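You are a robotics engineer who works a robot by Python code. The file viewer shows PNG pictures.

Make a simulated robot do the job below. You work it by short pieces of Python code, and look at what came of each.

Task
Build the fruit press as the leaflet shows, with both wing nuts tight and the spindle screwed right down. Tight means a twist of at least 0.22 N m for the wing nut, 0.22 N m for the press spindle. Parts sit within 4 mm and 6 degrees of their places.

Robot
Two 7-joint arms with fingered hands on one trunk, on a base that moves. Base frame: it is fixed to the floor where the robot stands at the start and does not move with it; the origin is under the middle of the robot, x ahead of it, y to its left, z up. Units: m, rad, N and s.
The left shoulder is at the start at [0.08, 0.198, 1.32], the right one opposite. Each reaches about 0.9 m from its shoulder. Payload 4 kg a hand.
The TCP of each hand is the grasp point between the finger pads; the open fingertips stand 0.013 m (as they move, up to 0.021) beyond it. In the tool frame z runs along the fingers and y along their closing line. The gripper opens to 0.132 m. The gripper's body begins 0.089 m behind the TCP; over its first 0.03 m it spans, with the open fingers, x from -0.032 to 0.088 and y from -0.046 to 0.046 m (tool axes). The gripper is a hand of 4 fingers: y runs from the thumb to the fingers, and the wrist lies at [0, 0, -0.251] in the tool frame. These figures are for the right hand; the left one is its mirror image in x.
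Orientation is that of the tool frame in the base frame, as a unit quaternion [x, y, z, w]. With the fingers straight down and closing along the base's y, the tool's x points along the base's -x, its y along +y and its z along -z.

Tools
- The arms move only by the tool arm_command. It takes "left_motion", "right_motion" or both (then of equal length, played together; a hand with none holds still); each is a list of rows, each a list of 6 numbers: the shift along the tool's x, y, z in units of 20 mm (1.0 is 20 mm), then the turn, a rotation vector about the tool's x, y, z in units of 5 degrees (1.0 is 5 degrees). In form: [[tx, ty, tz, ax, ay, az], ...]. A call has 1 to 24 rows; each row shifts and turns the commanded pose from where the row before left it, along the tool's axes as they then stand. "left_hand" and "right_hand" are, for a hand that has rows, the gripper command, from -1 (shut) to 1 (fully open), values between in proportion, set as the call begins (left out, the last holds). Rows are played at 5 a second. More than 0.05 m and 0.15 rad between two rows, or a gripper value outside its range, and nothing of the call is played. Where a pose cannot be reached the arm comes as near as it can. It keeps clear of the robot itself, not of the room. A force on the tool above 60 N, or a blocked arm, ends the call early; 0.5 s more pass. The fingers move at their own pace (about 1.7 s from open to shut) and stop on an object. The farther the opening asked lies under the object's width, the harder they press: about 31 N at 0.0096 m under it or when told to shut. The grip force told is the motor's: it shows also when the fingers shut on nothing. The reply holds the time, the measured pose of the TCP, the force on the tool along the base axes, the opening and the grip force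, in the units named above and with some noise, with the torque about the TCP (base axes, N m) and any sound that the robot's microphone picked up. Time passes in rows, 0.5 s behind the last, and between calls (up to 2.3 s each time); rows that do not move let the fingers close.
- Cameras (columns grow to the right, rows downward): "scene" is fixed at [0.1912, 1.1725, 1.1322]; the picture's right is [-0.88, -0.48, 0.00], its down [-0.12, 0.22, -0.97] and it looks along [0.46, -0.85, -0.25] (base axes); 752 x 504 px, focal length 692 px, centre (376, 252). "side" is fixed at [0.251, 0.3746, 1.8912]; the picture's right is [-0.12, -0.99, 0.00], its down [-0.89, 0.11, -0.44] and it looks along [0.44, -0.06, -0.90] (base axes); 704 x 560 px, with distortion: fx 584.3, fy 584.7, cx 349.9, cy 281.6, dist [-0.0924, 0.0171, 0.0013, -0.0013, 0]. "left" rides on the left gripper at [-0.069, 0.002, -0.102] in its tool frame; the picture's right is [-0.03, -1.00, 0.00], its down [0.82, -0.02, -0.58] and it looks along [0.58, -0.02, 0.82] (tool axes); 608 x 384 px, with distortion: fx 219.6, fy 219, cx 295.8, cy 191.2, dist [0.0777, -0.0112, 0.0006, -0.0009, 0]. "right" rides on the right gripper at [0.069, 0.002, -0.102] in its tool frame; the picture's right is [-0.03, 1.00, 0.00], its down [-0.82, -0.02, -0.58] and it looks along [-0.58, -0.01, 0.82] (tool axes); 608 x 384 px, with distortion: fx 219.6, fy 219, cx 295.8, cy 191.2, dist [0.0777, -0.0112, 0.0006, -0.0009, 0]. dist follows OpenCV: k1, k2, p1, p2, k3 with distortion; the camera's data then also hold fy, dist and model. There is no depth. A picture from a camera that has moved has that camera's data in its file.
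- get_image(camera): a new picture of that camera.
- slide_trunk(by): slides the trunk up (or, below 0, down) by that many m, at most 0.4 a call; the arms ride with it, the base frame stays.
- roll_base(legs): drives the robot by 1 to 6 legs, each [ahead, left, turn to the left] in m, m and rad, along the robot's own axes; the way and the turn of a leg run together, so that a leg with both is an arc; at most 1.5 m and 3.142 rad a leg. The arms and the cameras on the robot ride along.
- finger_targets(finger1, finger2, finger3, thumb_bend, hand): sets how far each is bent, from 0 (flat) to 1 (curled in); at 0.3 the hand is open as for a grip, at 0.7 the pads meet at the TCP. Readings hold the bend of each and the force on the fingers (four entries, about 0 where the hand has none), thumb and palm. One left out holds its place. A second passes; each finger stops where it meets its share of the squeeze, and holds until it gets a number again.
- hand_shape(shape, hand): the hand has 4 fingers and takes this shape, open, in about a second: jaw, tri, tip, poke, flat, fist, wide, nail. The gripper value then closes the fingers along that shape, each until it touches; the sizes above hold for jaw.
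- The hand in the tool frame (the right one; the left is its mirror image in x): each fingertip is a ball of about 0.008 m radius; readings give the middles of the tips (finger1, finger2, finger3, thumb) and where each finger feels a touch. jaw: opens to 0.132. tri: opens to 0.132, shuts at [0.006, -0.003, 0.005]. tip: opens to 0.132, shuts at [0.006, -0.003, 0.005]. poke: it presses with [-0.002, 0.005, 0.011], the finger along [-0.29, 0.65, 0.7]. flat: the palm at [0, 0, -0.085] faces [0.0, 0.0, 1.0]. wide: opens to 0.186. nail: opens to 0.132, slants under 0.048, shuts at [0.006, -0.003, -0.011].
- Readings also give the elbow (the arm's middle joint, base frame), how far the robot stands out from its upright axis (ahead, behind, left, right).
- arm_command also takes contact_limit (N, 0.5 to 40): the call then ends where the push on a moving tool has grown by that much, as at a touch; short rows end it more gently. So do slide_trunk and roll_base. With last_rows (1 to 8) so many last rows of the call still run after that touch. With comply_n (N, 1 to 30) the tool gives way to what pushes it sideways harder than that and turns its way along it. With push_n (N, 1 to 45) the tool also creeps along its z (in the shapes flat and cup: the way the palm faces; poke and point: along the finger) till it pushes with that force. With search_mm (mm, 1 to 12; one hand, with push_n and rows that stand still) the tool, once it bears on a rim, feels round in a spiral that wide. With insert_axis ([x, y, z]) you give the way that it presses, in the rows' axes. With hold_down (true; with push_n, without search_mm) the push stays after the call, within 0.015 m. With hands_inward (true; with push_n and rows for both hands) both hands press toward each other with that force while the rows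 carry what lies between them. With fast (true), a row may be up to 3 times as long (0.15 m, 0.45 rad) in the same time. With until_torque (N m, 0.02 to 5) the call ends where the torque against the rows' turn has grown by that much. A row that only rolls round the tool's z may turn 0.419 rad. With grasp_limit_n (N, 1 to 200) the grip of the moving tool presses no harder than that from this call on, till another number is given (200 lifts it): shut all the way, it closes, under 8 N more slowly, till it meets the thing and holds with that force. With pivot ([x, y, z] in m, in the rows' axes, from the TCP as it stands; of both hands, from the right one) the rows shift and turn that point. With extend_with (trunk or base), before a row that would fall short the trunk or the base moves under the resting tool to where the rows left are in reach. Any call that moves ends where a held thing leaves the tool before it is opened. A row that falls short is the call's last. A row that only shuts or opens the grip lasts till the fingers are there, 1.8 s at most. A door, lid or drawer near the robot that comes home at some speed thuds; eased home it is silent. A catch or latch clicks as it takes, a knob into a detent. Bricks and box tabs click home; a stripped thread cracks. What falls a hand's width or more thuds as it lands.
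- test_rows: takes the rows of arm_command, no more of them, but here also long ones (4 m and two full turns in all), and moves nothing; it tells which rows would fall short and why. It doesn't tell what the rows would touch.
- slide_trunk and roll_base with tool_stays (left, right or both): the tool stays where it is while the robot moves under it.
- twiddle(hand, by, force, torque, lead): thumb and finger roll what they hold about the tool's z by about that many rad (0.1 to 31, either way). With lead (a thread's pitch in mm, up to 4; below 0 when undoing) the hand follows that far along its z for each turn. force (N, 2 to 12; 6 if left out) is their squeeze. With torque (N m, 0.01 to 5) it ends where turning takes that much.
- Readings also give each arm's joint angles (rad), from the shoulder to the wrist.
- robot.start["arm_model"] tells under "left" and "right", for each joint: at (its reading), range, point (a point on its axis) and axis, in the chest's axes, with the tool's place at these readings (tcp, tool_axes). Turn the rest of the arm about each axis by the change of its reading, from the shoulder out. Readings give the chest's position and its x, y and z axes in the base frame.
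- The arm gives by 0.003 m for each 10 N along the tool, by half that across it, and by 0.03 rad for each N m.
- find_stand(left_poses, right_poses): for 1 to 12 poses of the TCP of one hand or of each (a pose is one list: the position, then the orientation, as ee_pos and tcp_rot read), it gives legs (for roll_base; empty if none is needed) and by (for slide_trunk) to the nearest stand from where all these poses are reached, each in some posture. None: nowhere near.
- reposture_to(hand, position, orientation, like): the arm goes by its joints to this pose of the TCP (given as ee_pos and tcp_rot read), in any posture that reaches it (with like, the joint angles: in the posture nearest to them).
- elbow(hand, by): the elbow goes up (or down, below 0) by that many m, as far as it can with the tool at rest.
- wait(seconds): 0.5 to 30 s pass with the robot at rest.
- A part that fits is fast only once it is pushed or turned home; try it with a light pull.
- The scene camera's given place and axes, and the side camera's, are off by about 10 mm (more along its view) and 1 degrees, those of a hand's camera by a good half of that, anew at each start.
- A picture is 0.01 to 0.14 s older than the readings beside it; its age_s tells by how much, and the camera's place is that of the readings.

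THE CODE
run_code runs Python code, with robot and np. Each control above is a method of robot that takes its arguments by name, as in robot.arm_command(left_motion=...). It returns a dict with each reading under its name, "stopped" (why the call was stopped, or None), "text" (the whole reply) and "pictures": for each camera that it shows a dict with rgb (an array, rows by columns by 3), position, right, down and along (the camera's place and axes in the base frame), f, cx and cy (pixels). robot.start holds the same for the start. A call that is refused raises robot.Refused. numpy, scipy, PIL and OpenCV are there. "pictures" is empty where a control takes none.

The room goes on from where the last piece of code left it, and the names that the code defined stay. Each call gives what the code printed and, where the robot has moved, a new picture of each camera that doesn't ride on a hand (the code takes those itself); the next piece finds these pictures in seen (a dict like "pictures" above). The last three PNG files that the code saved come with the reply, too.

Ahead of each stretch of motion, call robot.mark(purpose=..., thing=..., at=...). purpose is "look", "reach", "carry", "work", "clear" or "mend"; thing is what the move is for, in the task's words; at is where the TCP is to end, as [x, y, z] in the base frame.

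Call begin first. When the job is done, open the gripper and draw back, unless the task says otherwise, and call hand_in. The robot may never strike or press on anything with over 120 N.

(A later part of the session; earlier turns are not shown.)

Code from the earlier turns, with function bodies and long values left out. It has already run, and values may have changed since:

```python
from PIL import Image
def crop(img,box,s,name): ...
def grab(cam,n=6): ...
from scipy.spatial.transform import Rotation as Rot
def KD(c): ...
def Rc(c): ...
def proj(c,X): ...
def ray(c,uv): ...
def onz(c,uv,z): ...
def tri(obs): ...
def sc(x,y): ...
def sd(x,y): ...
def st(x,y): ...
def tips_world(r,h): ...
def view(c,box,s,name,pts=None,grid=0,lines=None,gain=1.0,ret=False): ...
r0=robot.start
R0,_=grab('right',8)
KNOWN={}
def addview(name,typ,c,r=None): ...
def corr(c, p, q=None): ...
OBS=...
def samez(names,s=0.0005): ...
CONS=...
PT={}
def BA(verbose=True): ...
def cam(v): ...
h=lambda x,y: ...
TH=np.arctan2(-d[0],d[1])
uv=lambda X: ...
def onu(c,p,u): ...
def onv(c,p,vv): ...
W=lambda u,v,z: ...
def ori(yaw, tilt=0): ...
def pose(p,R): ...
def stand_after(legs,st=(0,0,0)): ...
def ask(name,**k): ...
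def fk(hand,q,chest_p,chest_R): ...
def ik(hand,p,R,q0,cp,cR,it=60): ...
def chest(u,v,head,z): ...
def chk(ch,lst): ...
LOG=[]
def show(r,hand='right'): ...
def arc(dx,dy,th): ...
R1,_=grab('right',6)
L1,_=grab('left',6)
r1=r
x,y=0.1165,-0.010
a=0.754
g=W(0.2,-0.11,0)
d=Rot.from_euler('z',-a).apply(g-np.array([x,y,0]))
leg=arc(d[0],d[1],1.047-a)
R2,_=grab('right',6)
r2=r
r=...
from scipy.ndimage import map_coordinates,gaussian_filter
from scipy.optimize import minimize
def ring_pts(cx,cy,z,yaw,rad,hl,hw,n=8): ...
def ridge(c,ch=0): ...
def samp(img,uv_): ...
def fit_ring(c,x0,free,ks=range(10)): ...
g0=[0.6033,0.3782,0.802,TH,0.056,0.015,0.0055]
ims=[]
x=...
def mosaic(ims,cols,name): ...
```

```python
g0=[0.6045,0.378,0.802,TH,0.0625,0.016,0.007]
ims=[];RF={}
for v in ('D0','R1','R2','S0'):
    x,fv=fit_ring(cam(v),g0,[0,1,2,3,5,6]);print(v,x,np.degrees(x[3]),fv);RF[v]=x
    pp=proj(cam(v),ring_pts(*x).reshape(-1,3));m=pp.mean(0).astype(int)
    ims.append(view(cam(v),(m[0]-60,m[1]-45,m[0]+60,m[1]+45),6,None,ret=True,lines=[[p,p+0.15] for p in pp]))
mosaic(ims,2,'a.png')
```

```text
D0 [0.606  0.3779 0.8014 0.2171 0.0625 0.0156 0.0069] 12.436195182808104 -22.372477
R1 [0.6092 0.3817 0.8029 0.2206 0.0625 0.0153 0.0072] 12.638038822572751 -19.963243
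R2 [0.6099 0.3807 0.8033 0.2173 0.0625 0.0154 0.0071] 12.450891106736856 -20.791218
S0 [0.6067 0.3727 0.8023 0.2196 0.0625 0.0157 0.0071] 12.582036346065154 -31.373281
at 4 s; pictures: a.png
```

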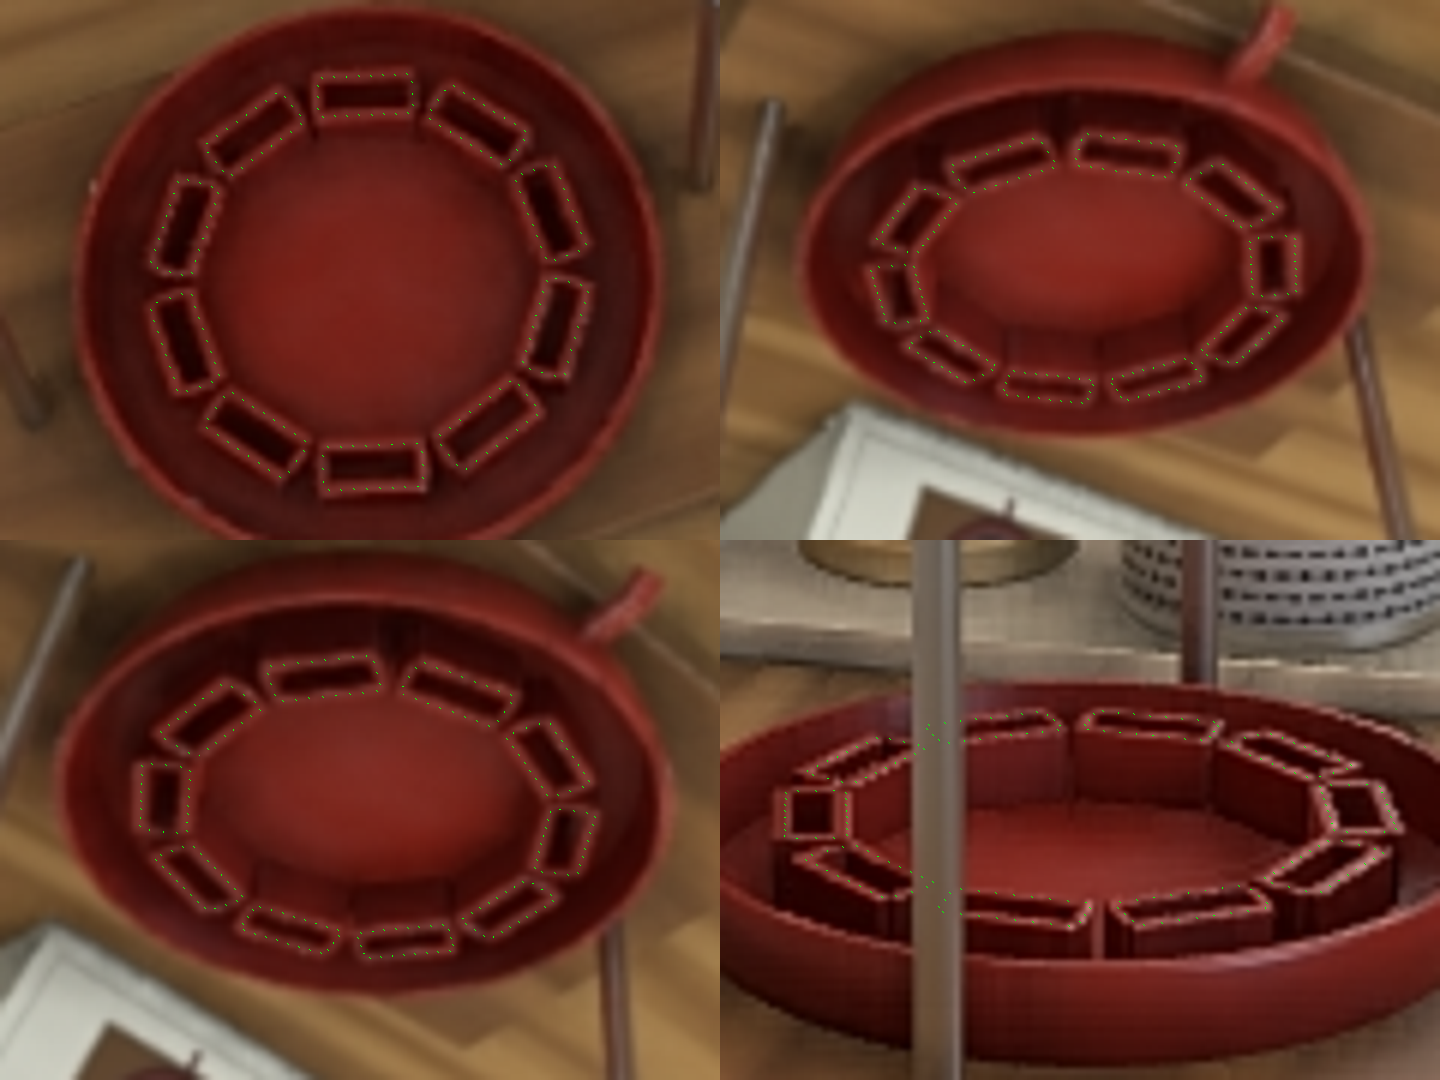

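```python
def add_ring(v,x,s=0.25,ks=(0,2,3,5,7,8)):
    cs=ring_pts(*x).mean(1)
    for k in ks: OBS.append((v,'sock%d'%k,tuple(proj(cam(v),cs[k])[0]),s))
for v in RF: add_ring(v,RF[v],0.3)
SK=(0,2,3,5,7,8)
def ringcon(X):
    A=np.array([X['sock%d'%k] for k in SK]);c=A.mean(0)
    zc=(A[:,0]-c[0])+1j*(A[:,1]-c[1]);e=np.exp(1j*np.radians(36*np.array(SK)));m=(zc/e).mean();d=zc-m*e
    mid=(X['rodL top']+X['rodR top'])/2
    return np.r_[d.real/1e-4,d.imag/1e-4,(A[:,2]-c[2])/1e-4,(mid-c)[:2]/0.0007]
CONS.append(ringcon)
def sphere_outline(c,X,rad):
    d=X-c['position'];L=np.linalg.norm(d);d/=L;a=np.cross(d,[.3,.5,.8]);a/=np.linalg.norm(a);b=np.cross(d,a)
    t=np.linspace(0,2*np.pi,40)[:,None]
    return proj(c,X-d*rad*rad/L+rad*np.sqrt(1-(rad/L)**2)*(np.cos(t)*a+np.sin(t)*b))
def circ(cen,rad,n=60):
    t=np.linspace(0,2*np.pi,n);return np.c_[cen[0]+rad*np.cos(t),cen[1]+rad*np.sin(t),np.full(n,cen[2])]
s=BA()
ims=[]
for X in tips_world(r2,'right'):
    m=proj(cam('R2'),X)[0].astype(int)
    ims.append(view(cam('R2'),(m[0]-30,m[1]-30,m[0]+30,m[1]+30),10,None,ret=True,lines=[sphere_outline(cam('R2'),X,0.008)],gain=1.6,grid=10))
mosaic(ims,2,'a.png')
view(cam('R1'),(200,180,400,384),6,'b.png',pts=proj(cam('R1'),[PT[n] for n in PT]),grid=10)
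view(cam('R2'),(170,150,370,384),6,'c.png',pts=proj(cam('R2'),[PT[n] for n in PT]),grid=10)
```

```text
S0 rms 0.26 []
D0 rms 0.26 []
R0 rms 0.13 []
R1 rms 0.05 []
R2 rms 0.04 []
scene [ 0.13 -0.36  0.1 ] [-8.6 -3.5 -6.1]
side [0.01 0.49 0.82] [9.8 1.4 1.2]
right [ 0.09 -0.13  0.22] [ 0.8 -2.7  0.2]
left [0. 0. 0.] [-0.  0. -0.]
at 4 s; pictures: a.png, b.png, c.png
```

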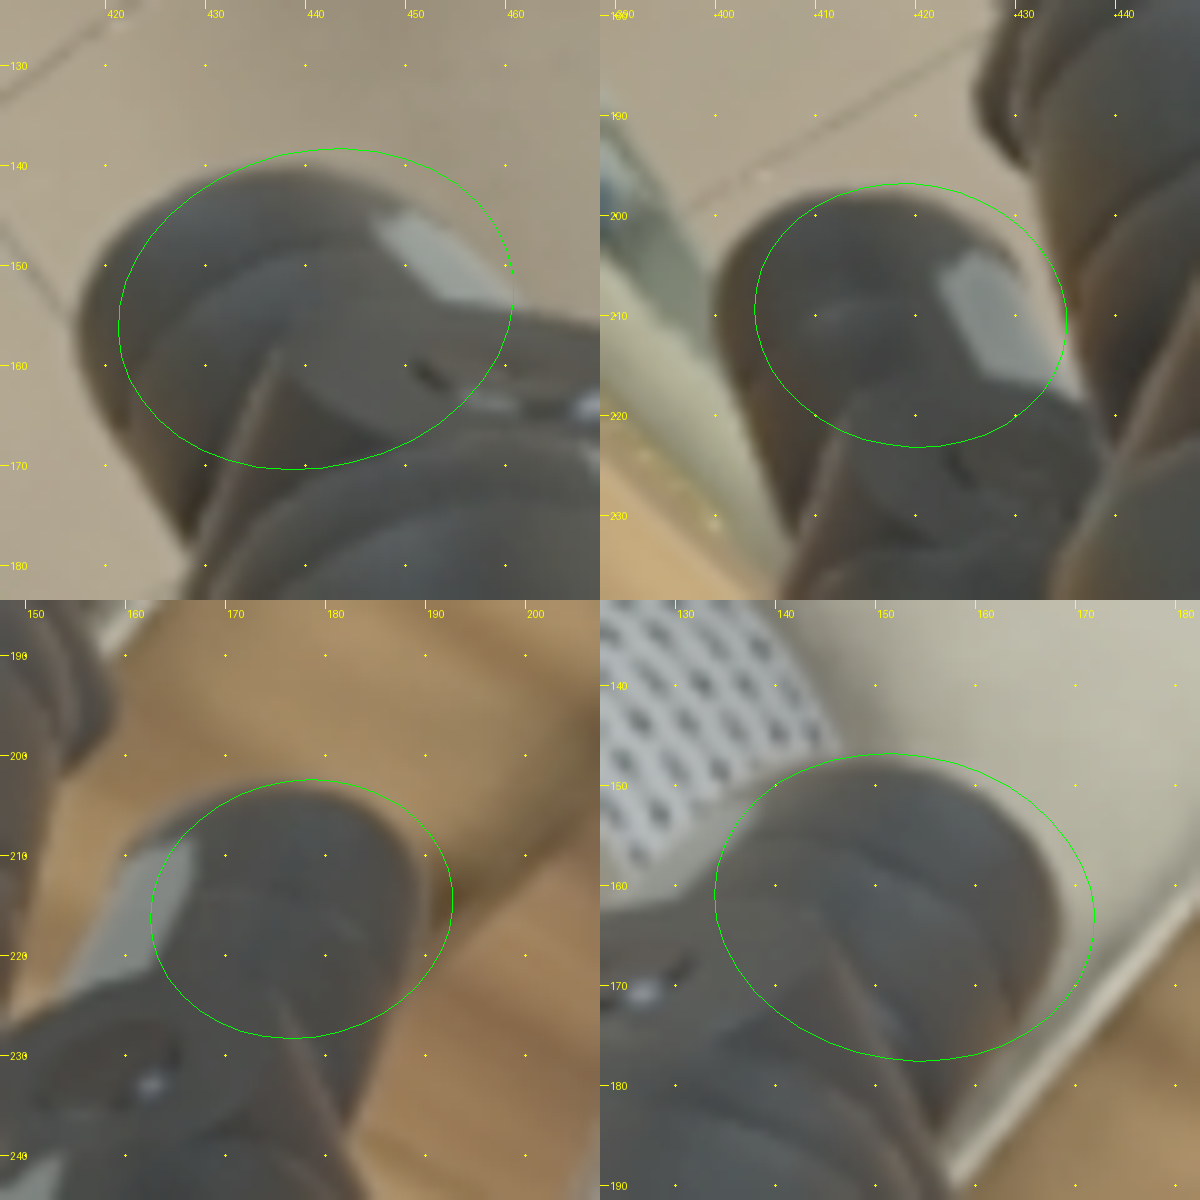

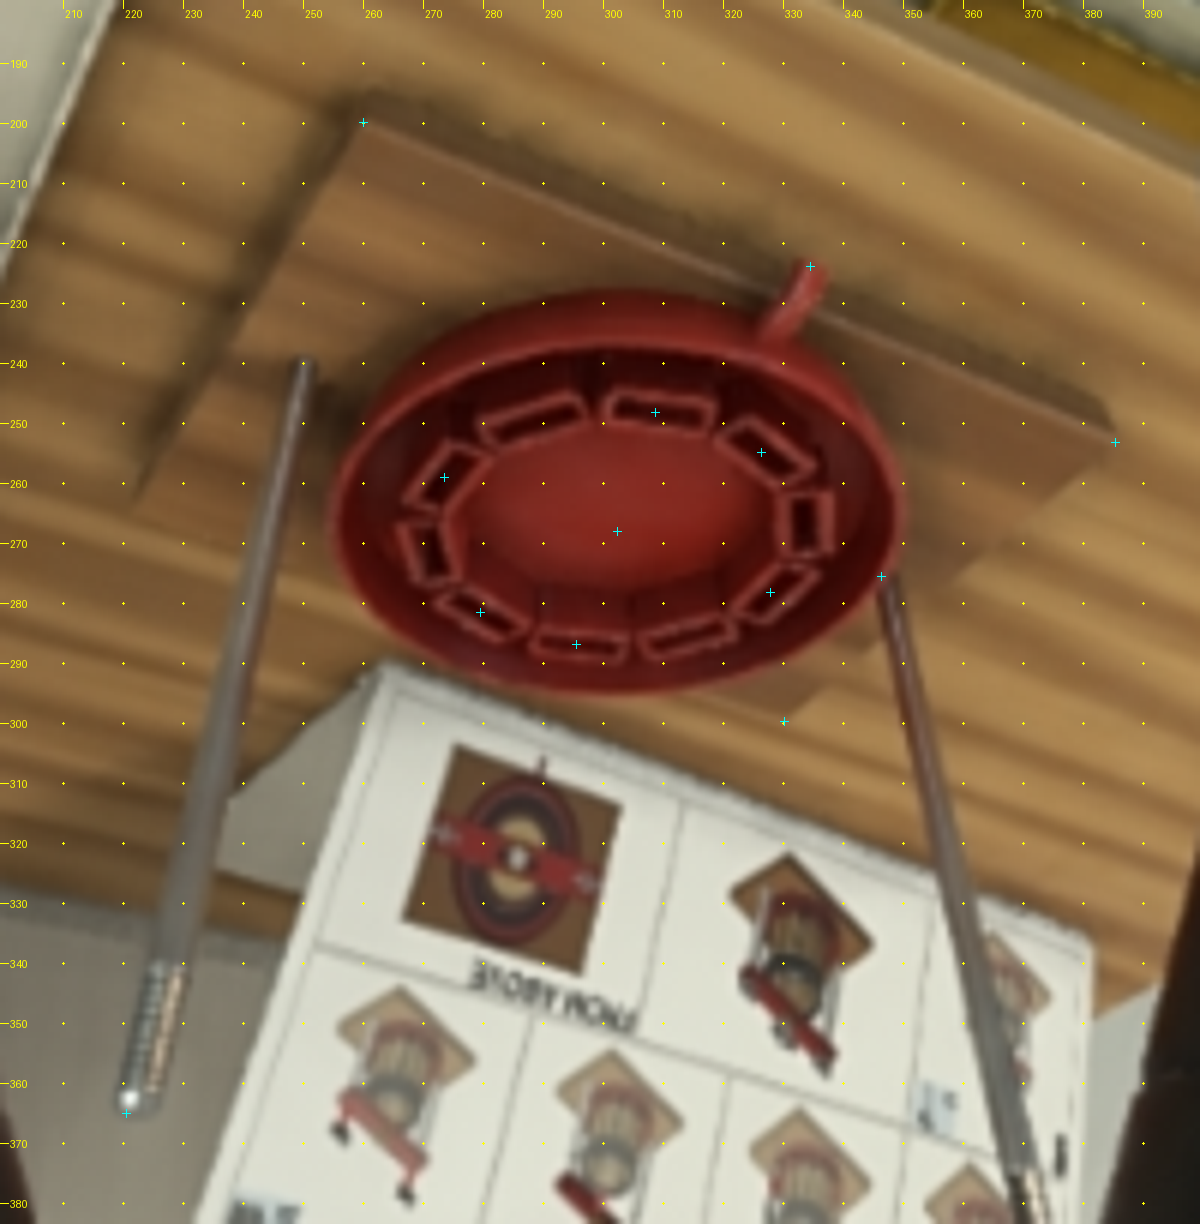

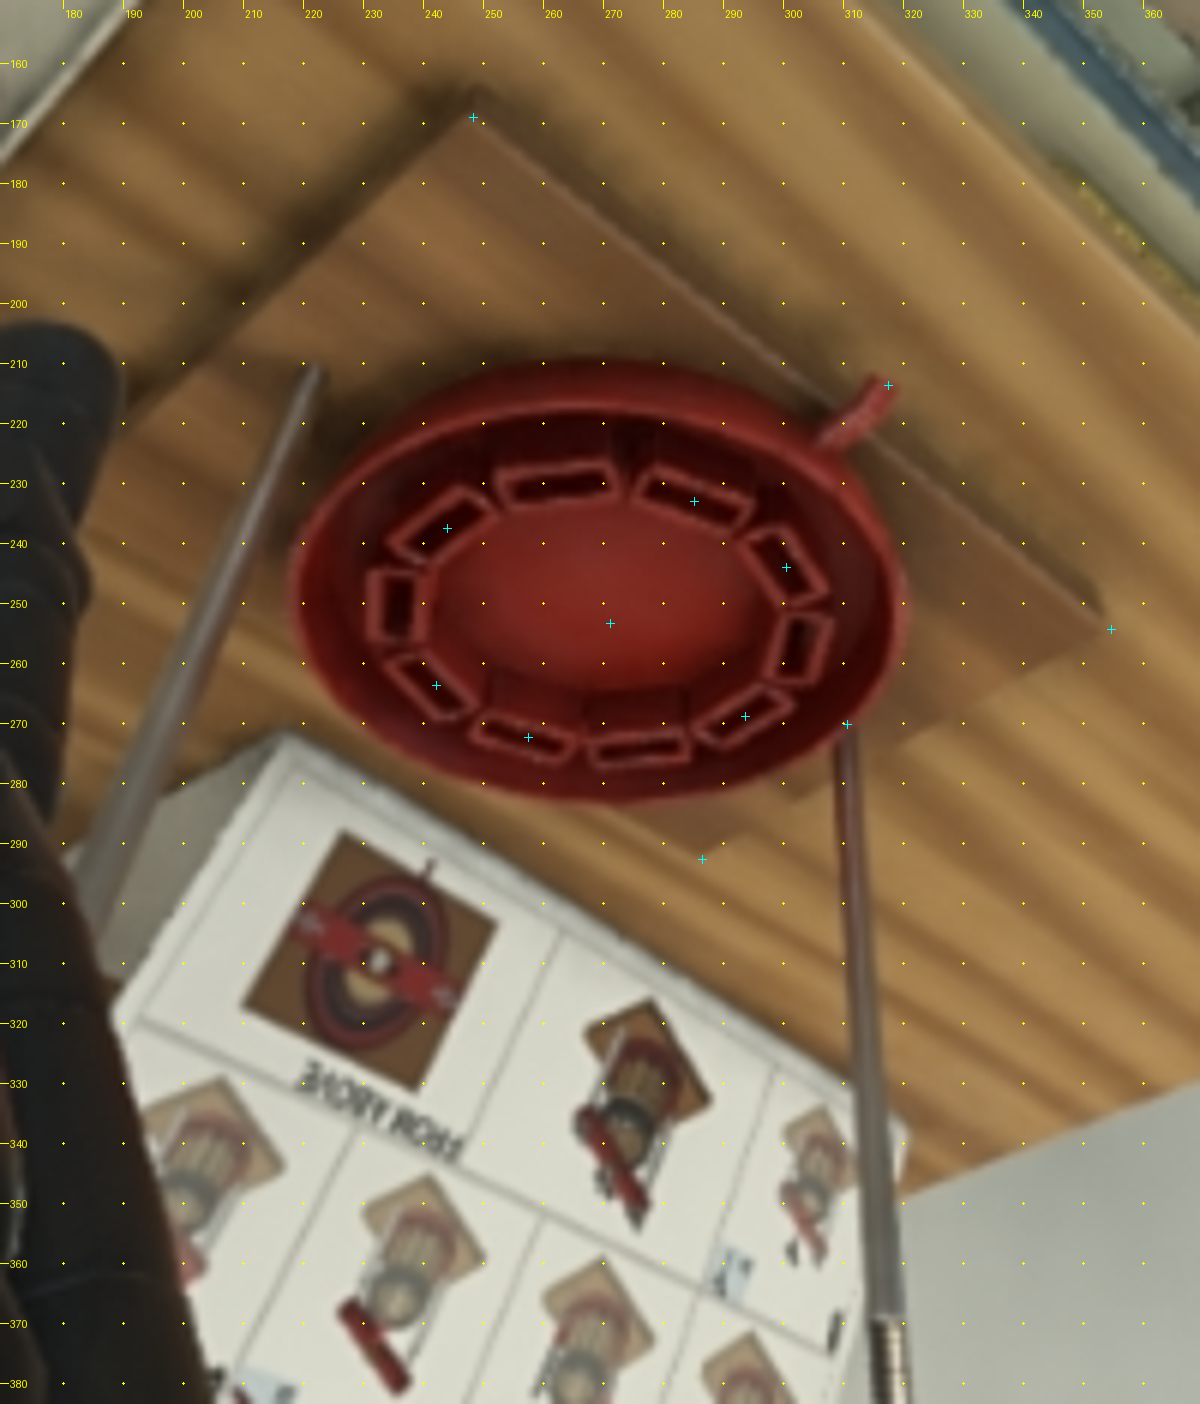

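```python
HV=[(R0,r0),(R1,r1),(R2,r2)]
def mount_avg():
    ps=[];rs=[]
    for c,r in HV:
        Rt=Rot.from_quat(r['right_tcp_rot']).as_matrix()
        ps.append(Rt.T@(c['position']-np.array(r['right_ee_pos'])));rs.append(Rt.T@Rc(c))
    return np.mean(ps,0),Rot.from_matrix(np.array(rs)).mean().as_matrix(),np.std(ps,0)
mp,mR,_=mount_avg();print(mp,mR)
RT=dict(R2);RT['position']=mp;RT['right'],RT['down'],RT['along']=mR.T
addview('RT','right',RT)
tips0=np.array([[.0185,.074,.005],[-.0185,.074,.005],[-.0185,-.074,.005],[.0185,-.074,.005]])
pp=proj(cam('R2'),tips_world(r2,'right'))+np.array([(-4,1.5),(-4,.3),(-3,.8),(-3,.8)])
for i in range(4): KNOWN['ttip%d'%i]=tips0[i];OBS.append(('RT','ttip%d'%i,tuple(pp[i]),0.8))
for v,L in {'R1':[(275.3,303.3),(303.2,313.6),(296.3,341.8),(266.3,332.8)],'R2':[(226.6,287.6),(252.2,303.2),(238.7,331.3),(209.5,317.2)],
 'S0':[(269.5,338.25),(234.5,360.25),(212.5,317),(249.5,299)],'D0':[(275.3,298.5),(234.3,308.1),(227.5,283.5),(269.7,274.3)]}.items():
    for n,p in zip('ABCD',L): OBS.append((v,'lf'+n,p,0.5))
OBS+=[('R1','rodR top',(221.7,363.3),.5),('R1','boardFR',(260,199.6),.5),('R1','boardFL',(385,253.2),.5),('R2','boardFR',(248.3,168.7),.5),('R2','boardFL',(354,254),.5),('R1','rodR foot',(250.2,240.3),.6),('R2','rodR foot',(222,211.5),.6),('D0','rodR foot',sd(910,383),.7)]
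CONS.append(lambda X:np.r_[(X['rodR top'][:2]-X['rodR foot'][:2])/0.0005,(X['rodR foot'][2]-X['rodL foot'][2])/.001])
s=BA()
for n in PT: print(n,uv(PT[n]))
ims=[]
for v,sc_ in (('S0',8),('D0',8),('R0',8),('R2',4)):
    c=cam(v);b=PT['basket'];m=proj(c,b-[0,0,.02])[0].astype(int);w=360//sc_
    ims.append(view(c,(m[0]-w,m[1]-w,m[0]+w,m[1]+w),sc_,None,ret=True,lines=[proj(c,circ(b,0.047)),proj(c,circ([b[0],b[1],0.763],0.047))]))
mosaic(ims,2,'a.png')
```

```text
[ 0.0692  0.0021 -0.1016] [[-0.025  -0.8163 -0.5771]
 [ 0.9997 -0.0204 -0.0144]
 [-0.     -0.5773  0.8165]]
S0 rms 0.29 []
D0 rms 0.26 []
R0 rms 0.15 []
R1 rms 0.19 []
R2 rms 0.19 []
RT rms 0.25 []
scene [ 0.2  -0.33  0.05] [-8.2 -2.2 -3.9]
side [-0.03  0.52  0.81] [9.6 1.5 2.7]
right [ 0.09 -0.08  0.19] [ 0.9 -3.3 -0.9]
left [-0. -0.  0.] [-0. -0. -0.]
basket [ 0.6859 -0.06    0.8218]
beamhole1 [ 0.8054 -0.2157  0.789 ]
beamhole2 [ 0.5748 -0.2169  0.7888]
boardBL [0.7741 0.3717 0.7802]
boardFL [0.5765 0.3725 0.7797]
boardFR [0.573  0.0959 0.7803]
hoop [ 0.9472 -0.0867  0.7866]
pan [0.6727 0.2346 0.8034]
plate stem [ 0.8042 -0.0924  0.8455]
rodL foot [0.6753 0.349  0.7803]
rodL top [0.6755 0.3489 0.9716]
rodR top [0.6725 0.1185 0.9714]
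sleeve1 [ 0.7534 -0.3138  0.9131]
sleeve2 [ 0.7032 -0.3143  0.9131]
spindle [ 0.6028 -0.3162  0.8695]
spout [0.5556 0.2353 0.7853]
stave A1 [ 1.0095 -0.2596  0.8724]
stave A5 [ 0.8296 -0.2618  0.8723]
stave B1 [ 1.0103 -0.3152  0.872 ]
stave B5 [ 0.8298 -0.3178  0.8722]
sock0 [0.6743 0.2961 0.805 ]
sock2 [0.6148 0.2536 0.805 ]
sock3 [0.6145 0.2152 0.805 ]
sock5 [0.6733 0.1717 0.805 ]
sock7 [0.7327 0.2142 0.805 ]
sock8 [0.733  0.2527 0.805 ]
lfA [0.8556 0.2605 0.7792]
lfB [0.866  0.3465 0.7793]
lfC [0.8963 0.3422 0.8336]
lfD [0.8856 0.2566 0.8337]
rodR foot [0.6725 0.1185 0.7804]
at 4 s; pictures: a.png
```

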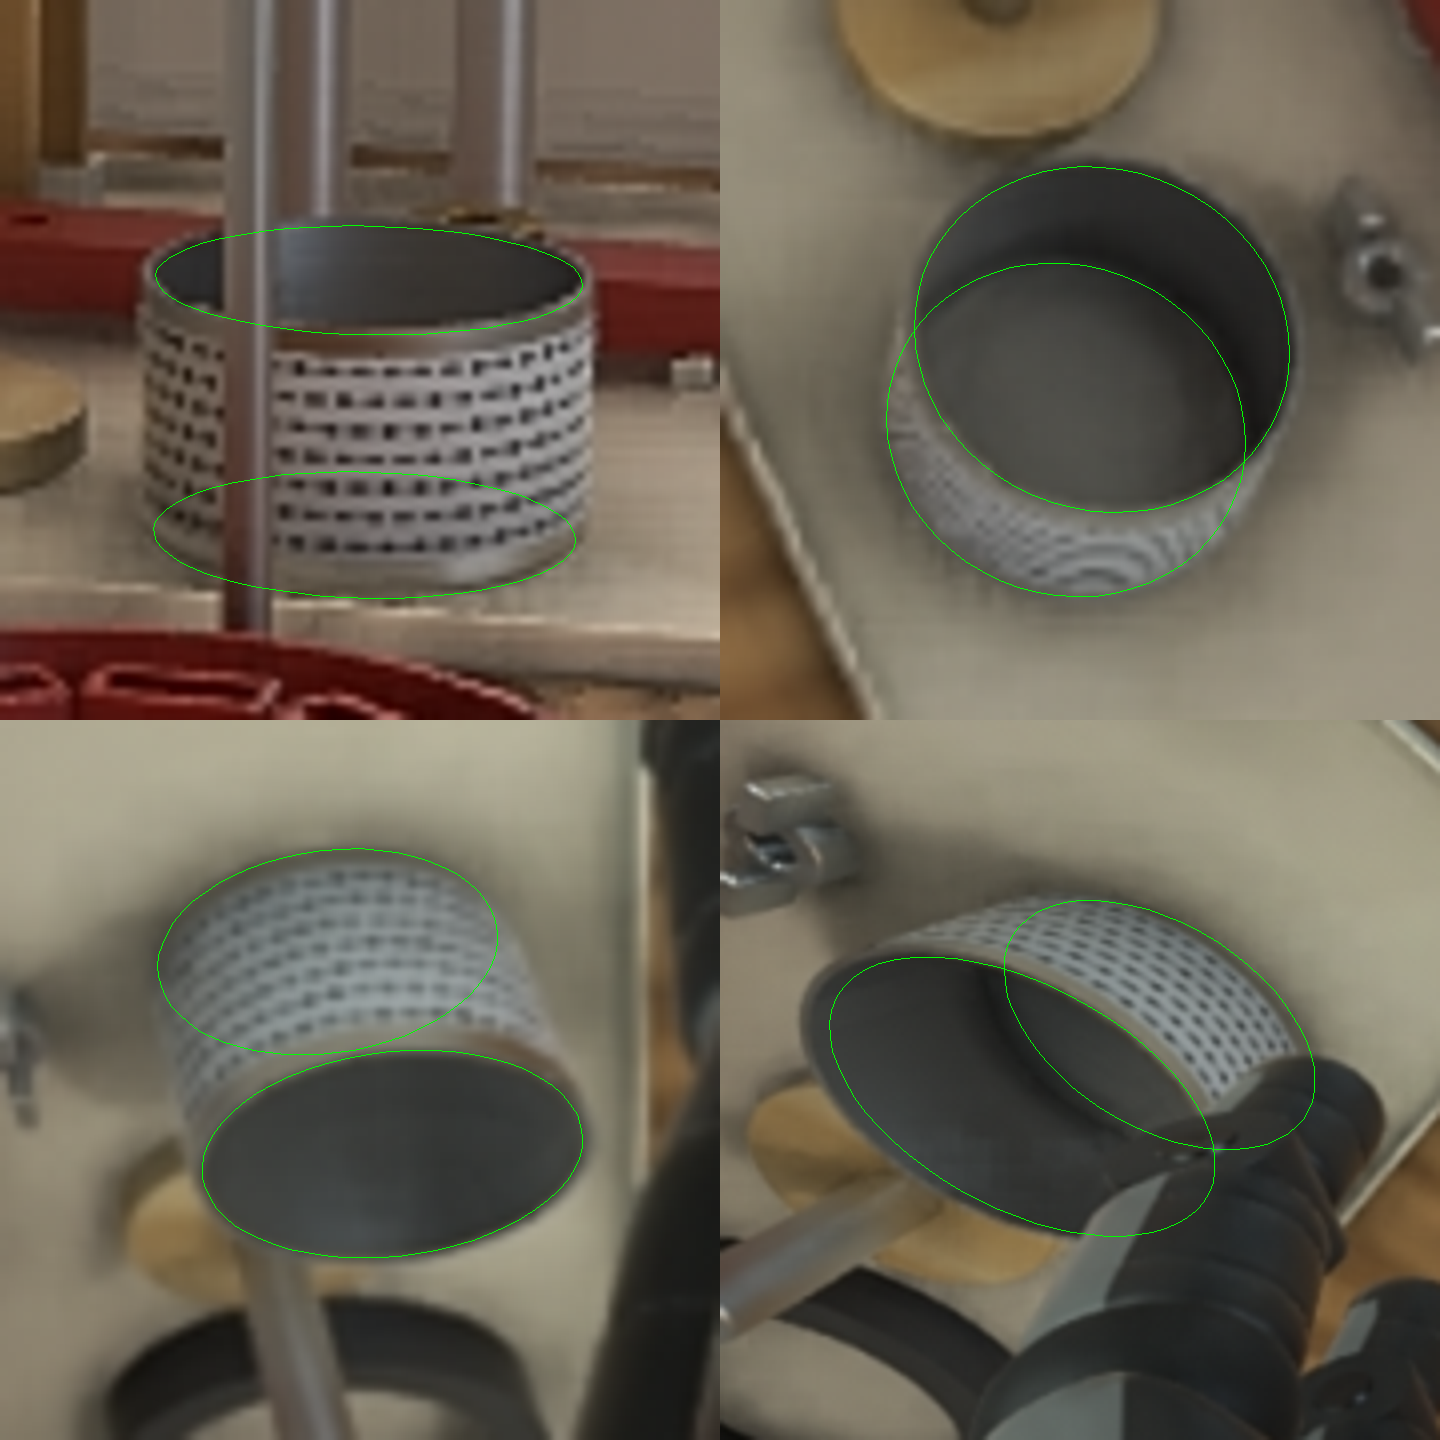

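```python
from scipy.spatial.transform import Slerp
from scipy.ndimage import gaussian_filter1d
def meas(r,hand='right'): return np.array(r[hand+'_ee_pos']),Rot.from_quat(r[hand+'_tcp_rot']).as_matrix()
CMD={'right':meas(r2),'left':meas(r2,'left')}
LAST=r2
def plan(start,wps,v=0.045,w=0.135,blend=0.03,ease=True,nmin=1):
    # wps: list of (p,R); returns poses, one per row, on a rounded path
    P_=[np.array(start[0],float)]+[np.array(p,float) for p,_ in wps];Rs=[start[1]]+[R for _,R in wps]
    pts=[P_[0]]
    segs=[]
    for i in range(1,len(P_)):
        a,b=P_[i-1],P_[i]
        segs.append(np.linalg.norm(b-a))
    dense=[];par=[]
    def lin(i,t): return P_[i]+(P_[i+1]-P_[i])*t
    n=len(segs)
    cut=[0]+[min(blend,0.5*segs[i-1],0.5*segs[i]) for i in range(1,n)]+[0]
    for i in range(n):
        L=max(segs[i],1e-9);t0=cut[i]/L;t1=1-cut[i+1]/L
        for t in np.linspace(t0,t1,40): dense.append(lin(i,t));par.append(i+t)
        if i<n-1 and cut[i+1]>0:
            t2=cut[i+1]/max(segs[i+1],1e-9);A,B,C=lin(i,t1),P_[i+1],lin(i+1,t2)
            for t in np.linspace(0,1,20)[1:-1]:
                dense.append((1-t)**2*A+2*t*(1-t)*B+t*t*C);par.append((1-t)**2*(i+t1)+2*t*(1-t)*(i+1)+t*t*(i+1+t2))
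    dense=np.array(dense);par=np.clip(np.array(par),0,n)
    sl=Slerp(np.arange(n+1),Rot.from_matrix(np.array(Rs)));RR=sl(par)
    dp=np.linalg.norm(np.diff(dense,axis=0),axis=1);da=(RR[:-1].inv()*RR[1:]).magnitude()
    T=np.r_[0,np.cumsum(np.maximum(dp/v,da/w)+1e-9)]
    if ease and T[-1]>1.0:
        N=max(nmin,3,int(np.ceil(T[-1]+1.2)));wt=np.ones(N);wt[0]=0.5;wt[-1]=0.3
        if N>5: wt[-2]=0.75;N2=wt.sum()
        while wt.sum()<T[-1]: wt=np.insert(wt,1,1.0)
    else: wt=np.ones(max(nmin,int(np.ceil(T[-1]))))
    ts=np.cumsum(wt)/wt.sum()*T[-1]
    pp=np.stack([np.interp(ts,T,dense[:,k]) for k in range(3)],1);pr=sl(np.clip(np.interp(ts,T,par),0,n)).as_matrix()
    return list(zip(pp,pr))
def torows(start,poses):
    p,R=start;rows=[]
    for p2,R2_ in poses:
        rows.append([float(x) for x in np.r_[R.T@(p2-p)/0.02,np.degrees(Rot.from_matrix(R.T@R2_).as_rotvec())/5]]);p,R=p2,R2_
    return rows
def gval(width): return float(np.clip(2*width/0.132-1,-1,1))
def go(wps,grip=None,hand='right',hold=0,test=False,v=0.045,w=0.135,blend=0.03,ease=True,nmin=1,quiet=False,**kw):
    global LAST
    poses=plan(CMD[hand],wps,v,w,blend,ease,nmin) if wps else []
    poses+=[poses[-1] if poses else CMD[hand]]*hold
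    if test:
        rows=torows(CMD[hand],poses if len(poses)<=24 else poses[1::2]+[poses[-1]])
        t=robot.test_rows(**{hand+'_motion':rows});print(len(poses),'rows:',t['text']);return t
    k=int(np.ceil(len(poses)/24));m=int(np.ceil(len(poses)/k))
    for i in range(0,len(poses),m):
        ch=poses[i:i+m];a={hand+'_motion':torows(CMD[hand],ch)}
        if grip is not None:a[hand+'_hand']=grip
        r=robot.arm_command(**a,**kw);LOG.append(r);LAST=r
        if r['stopped'] or 'push_n' in kw or 'comply_n' in kw:
            CMD[hand]=meas(r,hand);break
        CMD[hand]=ch[-1]
    p,R=meas(r,hand)
    if not quiet:
        show(r,hand);print('  err mm',(uv(p-CMD[hand][0])*1000).round(1),'deg',np.degrees(uv(Rot.from_matrix(R@CMD[hand][1].T).as_rotvec())).round(2),extra(r))
    return r
STD=set(r2.keys())|{'pictures'}
def extra(r): return {k:v for k,v in r.items() if k not in STD}
def mark(purpose,thing,p): robot.mark(purpose=purpose,thing=thing,at=[float(x) for x in p])
def shot(name,r=None,n=5,fixed=False):
    r=r or LAST
    c,_=grab('right',n);HV.append((c,r))
    # fuse the picture's camera place with the TCP reading
    p,R=meas(r);c2=dict(c);mp_,mR_,_=mount_avg()
    c2['position']=0.5*(c['position']+p+R@mp_)
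    Rm=Rot.from_matrix(np.array([Rc(c),R@mR_])).mean().as_matrix();c2['right'],c2['down'],c2['along']=Rm.T
    addview(name,'right',c2,r)
    if fixed:
        addview(name+'S','scene',grab('scene',4)[0],r);addview(name+'D','side',grab('side',4)[0],r)
    return cam(name)
BK=W(0.6865,-0.0615,0.823)
Z=np.array([0,0,1.])
wps=[(BK+[0,0,0.06],ori(20))]
wps=[(W(0.62,-0.03,0.93),ori(27)),(BK+0.05*Z,ori(20))]
go(wps,test=True)
mark('reach','strainer basket',BK-0.008*Z)
r=go(wps,blend=0.06);print(r['text']);print(r['pictures'].keys())
c=shot('R3',fixed=True)
view(c,(0,0,608,384),2.4,'a.png',grid=20,lines=[proj(c,circ(BK,0.05)),proj(c,circ(BK-0.055*Z,0.05))])
```

```text
8 rows: right hand would fall short: row 5, 6, 7, 8 (row 5: the arm would meet the robot's body; short by 0.026 m and 0.052 rad; another posture of the arm reaches the last pose; with extend_with the robot looks for a place from which the rows are in reach)
right fingertips at the last pose, as now bent (base frame): [[0.627, 0.145, 0.868], [0.657, 0.165, 0.869], [0.738, 0.041, 0.869], [0.708, 0.021, 0.868]]
t 6.0 stop None uvz [ 0.5974 -0.0156  0.9345] F [-0.7, 0.7, 1.4] T [0.02, -0.02, 0.02] w 0.1319 g 0.0 q [0.106, -0.962, 1.412, 1.56, 1.998, 2.697, 0.625]
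  err mm [-89.1  45.9  61.5] deg [0.11 0.12 9.76] {'right hand out of reach, approached as far as the arm can': "row 5 (row 5: the arm would meet the robot's body; short by 0.027 m and 0.052 rad)", "right joints allow a turn about the tool's z of": [2.443, -0.524]}
t: 6.0
left_ee_pos: [0.2326, 0.326, 0.9748]
left_tcp_rot: [-0.502, 0.865, 0.0, 0.0]
left_force: [-0.1, 0.8, 0.1]
left_wrist_torque: [-0.01, 0.0, -0.01]
left_width: 0.1319
left_finger_force: 0.1
left_shape: jaw
left_bend: [0.3, 0.3, 0.3, 0.3]
left_finger forces: [0.0, 0.1, 0.0, 0.0, 0.0, 0.1]
left_fingertips: [[-0.0188, 0.0744, 0.0053], [0.0185, 0.0745, 0.004], [0.0177, -0.0738, 0.0055], [-0.0182, -0.0735, 0.0051]]
left_joint angles: [-0.054, -1.08, 1.662, 1.463, 1.908, 2.796, -2.752]
left_elbow: [0.0773, 0.0821, 1.1184]
right_ee_pos: [0.5857, 0.1187, 0.9345]
right_tcp_rot: [-0.364, 0.931, 0.001, -0.001]
right_force: [-0.7, 0.7, 1.4]
right_wrist_torque: [0.02, -0.02, 0.02]
right_width: 0.1319
right_finger_force: 0.0
right_shape: jaw
right_bend: [0.3, 0.3, 0.3, 0.3]
right_finger forces: [0.0, 0.0, 0.0, 0.0, 0.1, 0.1]
right_fingertips: [[0.0191, 0.0739, 0.0044], [-0.0182, 0.0746, 0.0051], [-0.0183, -0.0738, 0.0054], [0.0184, -0.0741, 0.0059]]
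right_joint angles: [0.106, -0.962, 1.412, 1.56, 1.998, 2.697, 0.625]
right_elbow: [0.4161, -0.1181, 1.0876]
right hand out of reach, approached as far as the arm can: row 5 (row 5: the arm would meet the robot's body; short by 0.027 m and 0.052 rad)
right joints allow a turn about the tool's z of: [2.443, -0.524]
trunk travel left (down, up): [-0.729, 0.111]
robot x, y, heading: [0.2229, -0.0629, 1.053]
stands out: [0.437, 0.275, 0.275, 0.311]
chest position: [0.2222, -0.0633, 1.3196]
chest axes: [[0.4966, 0.868, -0.0005], [-0.868, 0.4966, 0.0], [0.0002, 0.0005, 1.0]]
dict_keys([])
at 6 s; pictures: scene, side, a.png
```

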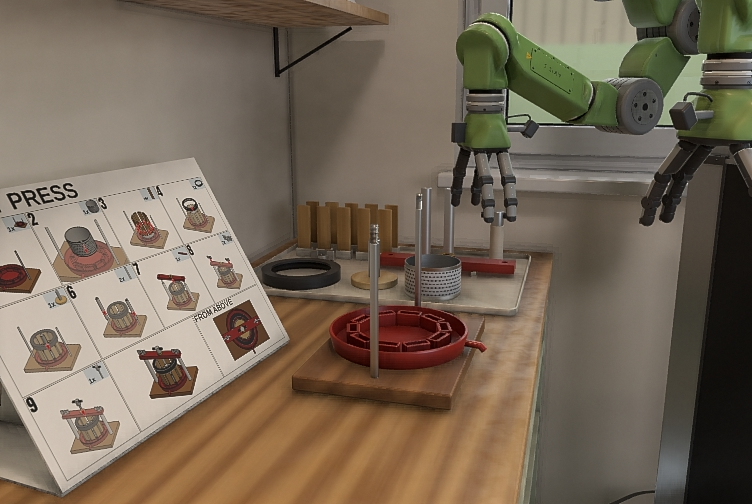

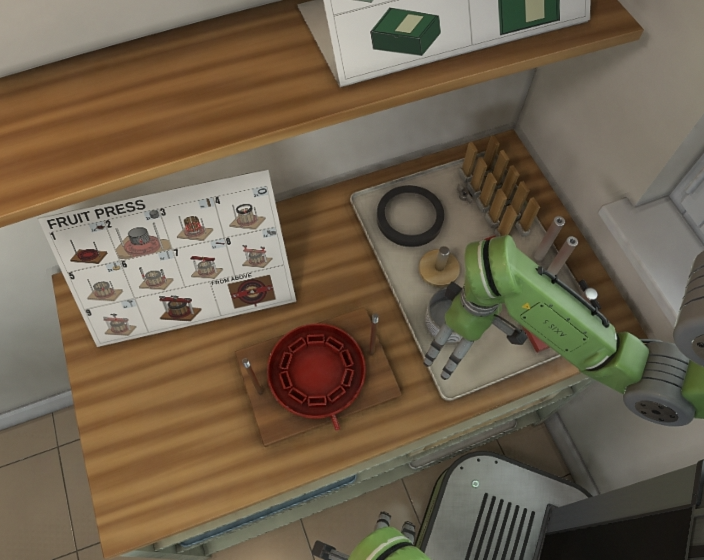

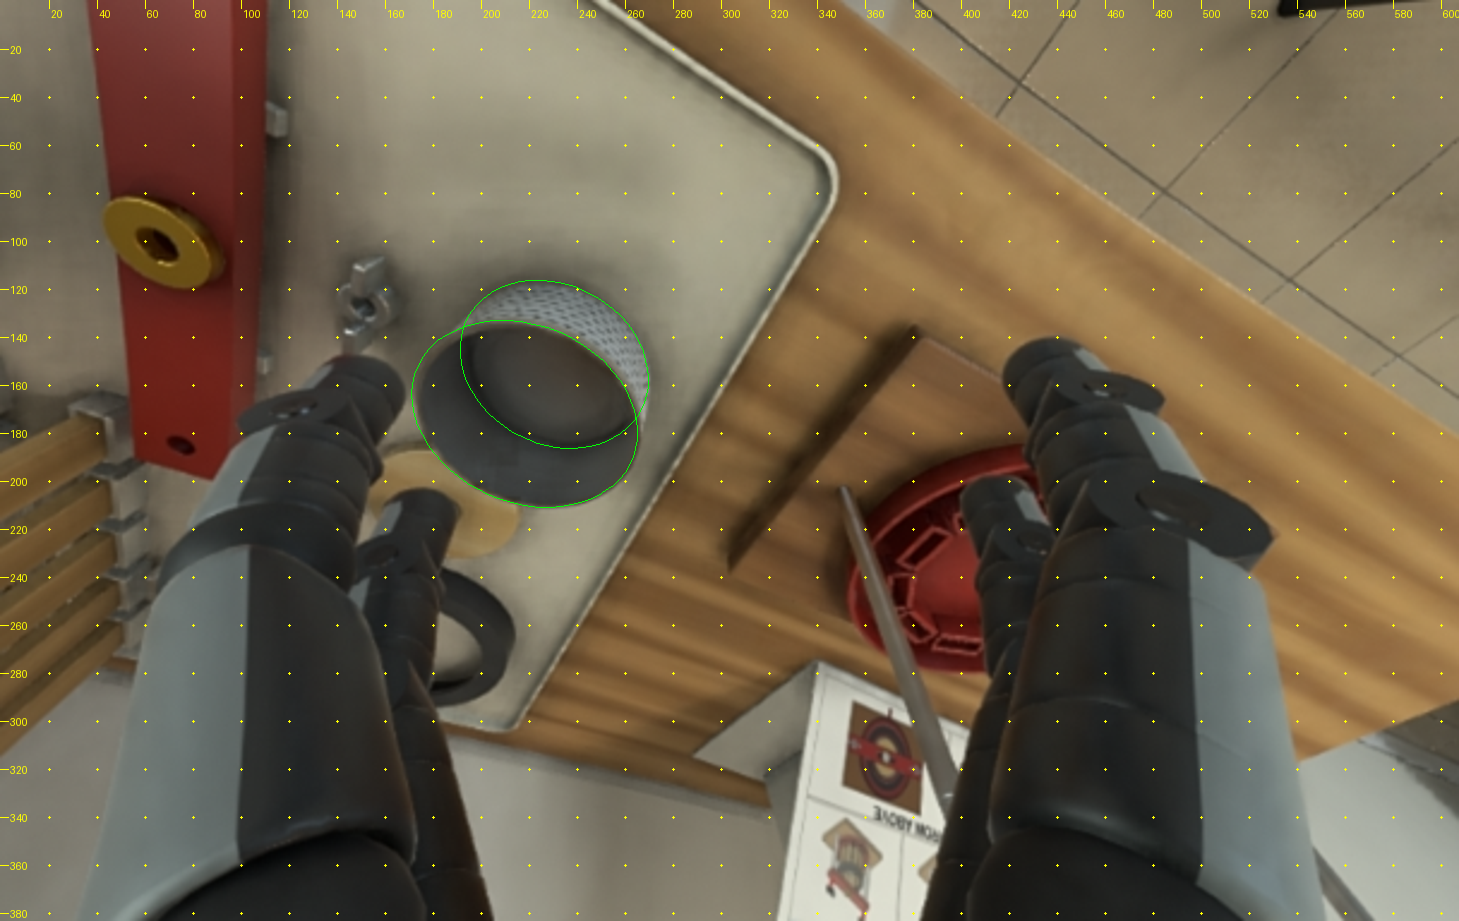

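```python
CMD['right']=meas(LAST)
print(proj(cam('S0'),[meas(LAST)[0]+0.251*Z,meas(LAST)[0]+0.32*Z]))
for wps in ([(BK+0.05*Z,ori(25))],[(W(0.66,-0.01,0.90),ori(28)),(BK+0.03*Z,ori(25)),(BK-0.008*Z,ori(25))],[(W(0.69,-0.02,0.90),ori(28)),(BK+0.03*Z,ori(25)),(BK-0.008*Z,ori(25))],[(W(0.63,-0.015,0.87),ori(28)),(BK+0.03*Z,ori(25)),(BK-0.008*Z,ori(25))]):
    t=go(wps,test=True)
print(t.keys());print(t)
```

```text
[[487.2715  44.9084]
 [488.9342  -2.3594]]
4 rows: right hand would fall short: row 1, 2, 3, 4 (row 1: the arm would meet the robot's body; short by 0.02 m and 0.017 rad; another posture of the arm reaches the last pose; with extend_with the robot looks for a place from which the rows are in reach)
right fingertips at the last pose, as now bent (base frame): [[0.623, 0.141, 0.868], [0.651, 0.163, 0.868], [0.742, 0.046, 0.868], [0.713, 0.024, 0.868]]
6 rows: right hand would fall short: row 1, 2, 3, 4 (row 1: the arm would meet the robot's body; short by 0.018 m and 0.0 rad; another posture of the arm reaches the last pose; with extend_with the robot looks for a place from which the rows are in reach)
right fingertips at the last pose, as now bent (base frame): [[0.623, 0.141, 0.81], [0.651, 0.163, 0.81], [0.742, 0.046, 0.81], [0.713, 0.024, 0.81]]
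6 rows: right hand would fall short: row 1, 2, 3, 4 (row 1: the arm would meet the robot's body; short by 0.019 m and 0.0 rad; another posture of the arm reaches the last pose; with extend_with the robot looks for a place from which the rows are in reach)
right fingertips at the last pose, as now bent (base frame): [[0.623, 0.141, 0.81], [0.651, 0.163, 0.81], [0.742, 0.046, 0.81], [0.713, 0.024, 0.81]]
6 rows: right hand would fall short: row 1, 2, 3, 4, 5 (row 1: the arm would meet the robot's body; short by 0.016 m and 0.0 rad; another posture of the arm reaches the last pose; with extend_with the robot looks for a place from which the rows are in reach)
right fingertips at the last pose, as now bent (base frame): [[0.623, 0.141, 0.81], [0.651, 0.163, 0.81], [0.742, 0.046, 0.81], [0.714, 0.024, 0.81]]
dict_keys(['stopped', 'text', 'right hand would fall short', 'right fingertips at the last pose, as now bent (base frame)', 'pictures'])
{'stopped': None, 'text': "right hand would fall short: row 1, 2, 3, 4, 5 (row 1: the arm would meet the robot's body; short by 0.016 m and 0.0 rad; another posture of the arm reaches the last pose; with extend_with the robot looks for a place from which the rows are in reach)\nright fingertips at the last pose, as now bent (base frame): [[0.623, 0.141, 0.81], [0.651, 0.163, 0.81], [0.742, 0.046, 0.81], [0.714, 0.024, 0.81]]", 'right hand would fall short': "row 1, 2, 3, 4, 5 (row 1: the arm would meet the robot's body; short by 0.016 m and 0.0 rad; another posture of the arm reaches the last pose; with extend_with the robot looks for a place from which the rows are in reach)", 'right fingertips at the last pose, as now bent (base frame)': [[0.623, 0.141, 0.81], [0.651, 0.163, 0.81], [0.742, 0.046, 0.81], [0.714, 0.024, 0.81]], 'pictures':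 {}}
at 6 s; pictures: scene, side
```

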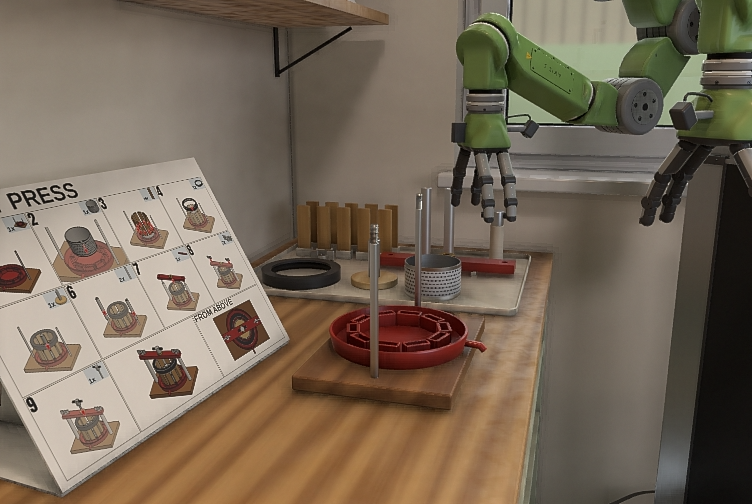

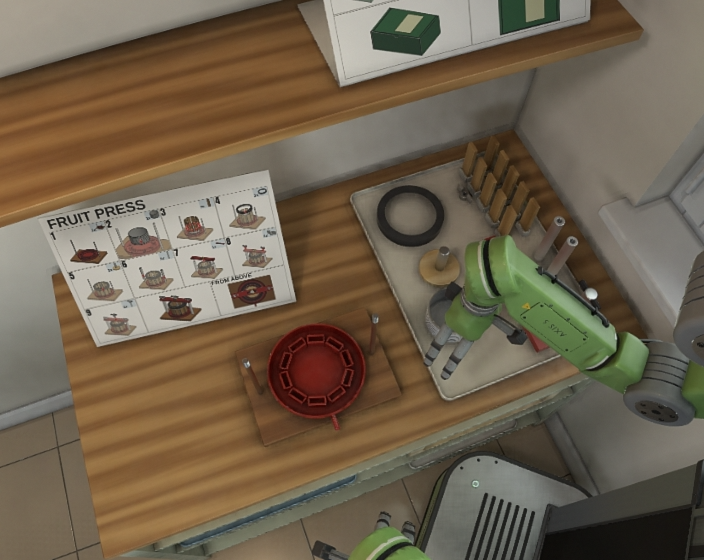

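```python
def tst(wps,hand='right',**k):
    poses=plan(CMD[hand],wps,**k)
    if len(poses)>24:
        st_=int(np.ceil(len(poses)/23));poses=poses[st_-1::st_]+[poses[-1]]
    t=robot.test_rows(**{hand+'_motion':torows(CMD[hand],poses)})
    return t.get(hand+' hand would fall short')
p0,Rr0=CMD['right']
for d in [(0.02,0.017,0),(0,0,-0.03),(0.02,0.01,-0.02),(0.02,0,-0.03),(0.01,0,-0.03),(0.02,0,0),(0,-0.01,-0.03)]:
    print(d,tst([(p0+W(*d),Rr0)]))
for wps in ([(W(0.625,-0.005,0.885),ori(29)),(W(0.67,-0.03,0.86),ori(27)),(BK+0.025*Z,ori(25))],
            [(W(0.635,0.008,0.89),ori(29)),(W(0.68,-0.02,0.865),ori(27)),(BK+0.025*Z,ori(25))],
            [(W(0.61,-0.015,0.875),ori(29)),(W(0.66,-0.03,0.855),ori(27)),(BK+0.025*Z,ori(25))]):
    print(tst(wps))
```

```text
(0.02, 0.017, 0) None
(0, 0, -0.03) None
(0.02, 0.01, -0.02) None
(0.02, 0, -0.03) row 1 (row 1: the arm would meet the robot's body; short by 0.033 m and 0.0 rad; another posture of the arm reaches the last pose; with extend_with the robot looks for a place from which the rows are in reach)
(0.01, 0, -0.03) row 1 (row 1: the arm would meet the robot's body; short by 0.009 m and 0.0 rad; the last pose is in reach with the trunk moved by 0.05 m; with extend_with the robot looks for a place from which the rows are in reach)
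(0.02, 0, 0) row 1 (row 1: the arm would meet the robot's body; short by 0.019 m and 0.0 rad; the last pose is in reach with the trunk moved by 0.05 m; with extend_with the robot looks for a place from which the rows are in reach)
(0, -0.01, -0.03) row 1 (row 1: the arm would meet the robot's body; short by 0.028 m and 0.0 rad; the last pose is in reach with the trunk moved by 0.05 m; with extend_with the robot looks for a place from which the rows are in reach)
row 1, 2, 3, 4, 5 (row 1: the arm would meet the robot's body; short by 0.008 m and 0.0 rad; another posture of the arm reaches the last pose; with extend_with the robot looks for a place from which the rows are in reach)
None
row 1, 2, 3, 4, 5 (row 1: the arm would meet the robot's body; short by 0.009 m and 0.0 rad; another posture of the arm reaches the last pose; with extend_with the robot looks for a place from which the rows are in reach)
at 6 s; pictures: scene, side
```

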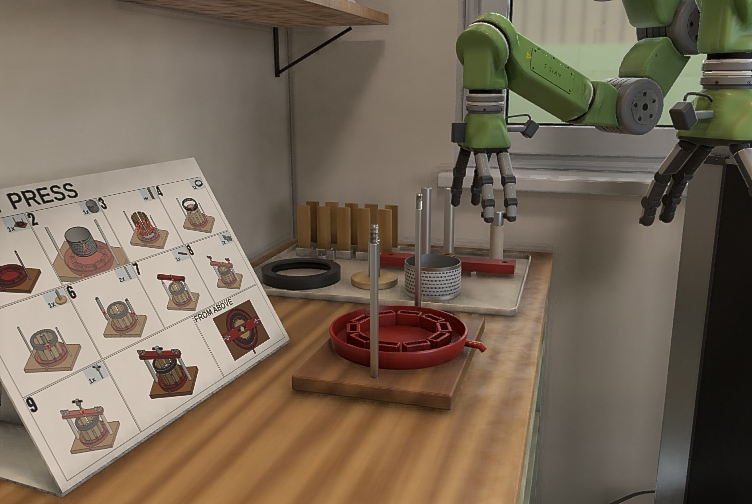

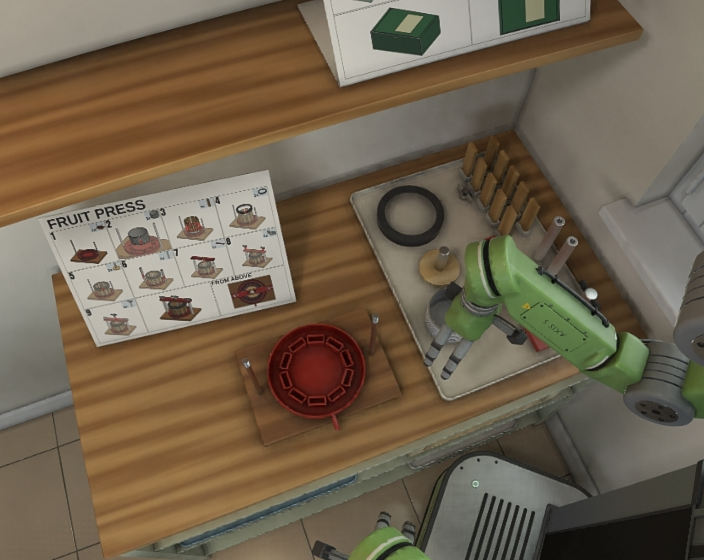

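```python
_go=go
def go(wps,hand='right',check=True,**k):
    if check and wps:
        bad=tst(wps,hand,**{a:k[a] for a in ('v','w','blend','ease','nmin') if a in k})
        if bad: raise RuntimeError('would fall short: '+bad)
    r=_go(wps,hand=hand,**k)
    if any('out of reach' in x for x in r): CMD[hand]=meas(r,hand);raise RuntimeError('fell short')
    return r
r=go([(W(0.635,0.008,0.89),ori(29)),(W(0.68,-0.02,0.865),ori(27)),(BK+0.03*Z,ori(27)),(BK-0.008*Z,ori(27))],v=0.03,blend=0.02)
c=shot('R4')
view(c,(0,0,608,384),2.4,'a.png',grid=20,lines=[proj(c,circ(BK,0.05)),proj(c,circ(BK-0.055*Z,0.05))])
```

```text
t 9.1 stop None uvz [ 0.6867 -0.063   0.8152] F [-0.1, 0.3, -0.2] T [0.02, 0.03, -0.02] w 0.1318 g 0.2 q [0.415, -0.546, 0.895, 1.466, 2.311, 2.281, 0.686]
  err mm [ 0.2 -1.5  0.2] deg [-0.07 -0.36 -0.32] {'right_touch': [[0.0222, 0.0663, -0.0091], None, None, None], "right joints allow a turn about the tool's z of": [2.443, -2.793]}
at 9 s; pictures: scene, side, a.png
```

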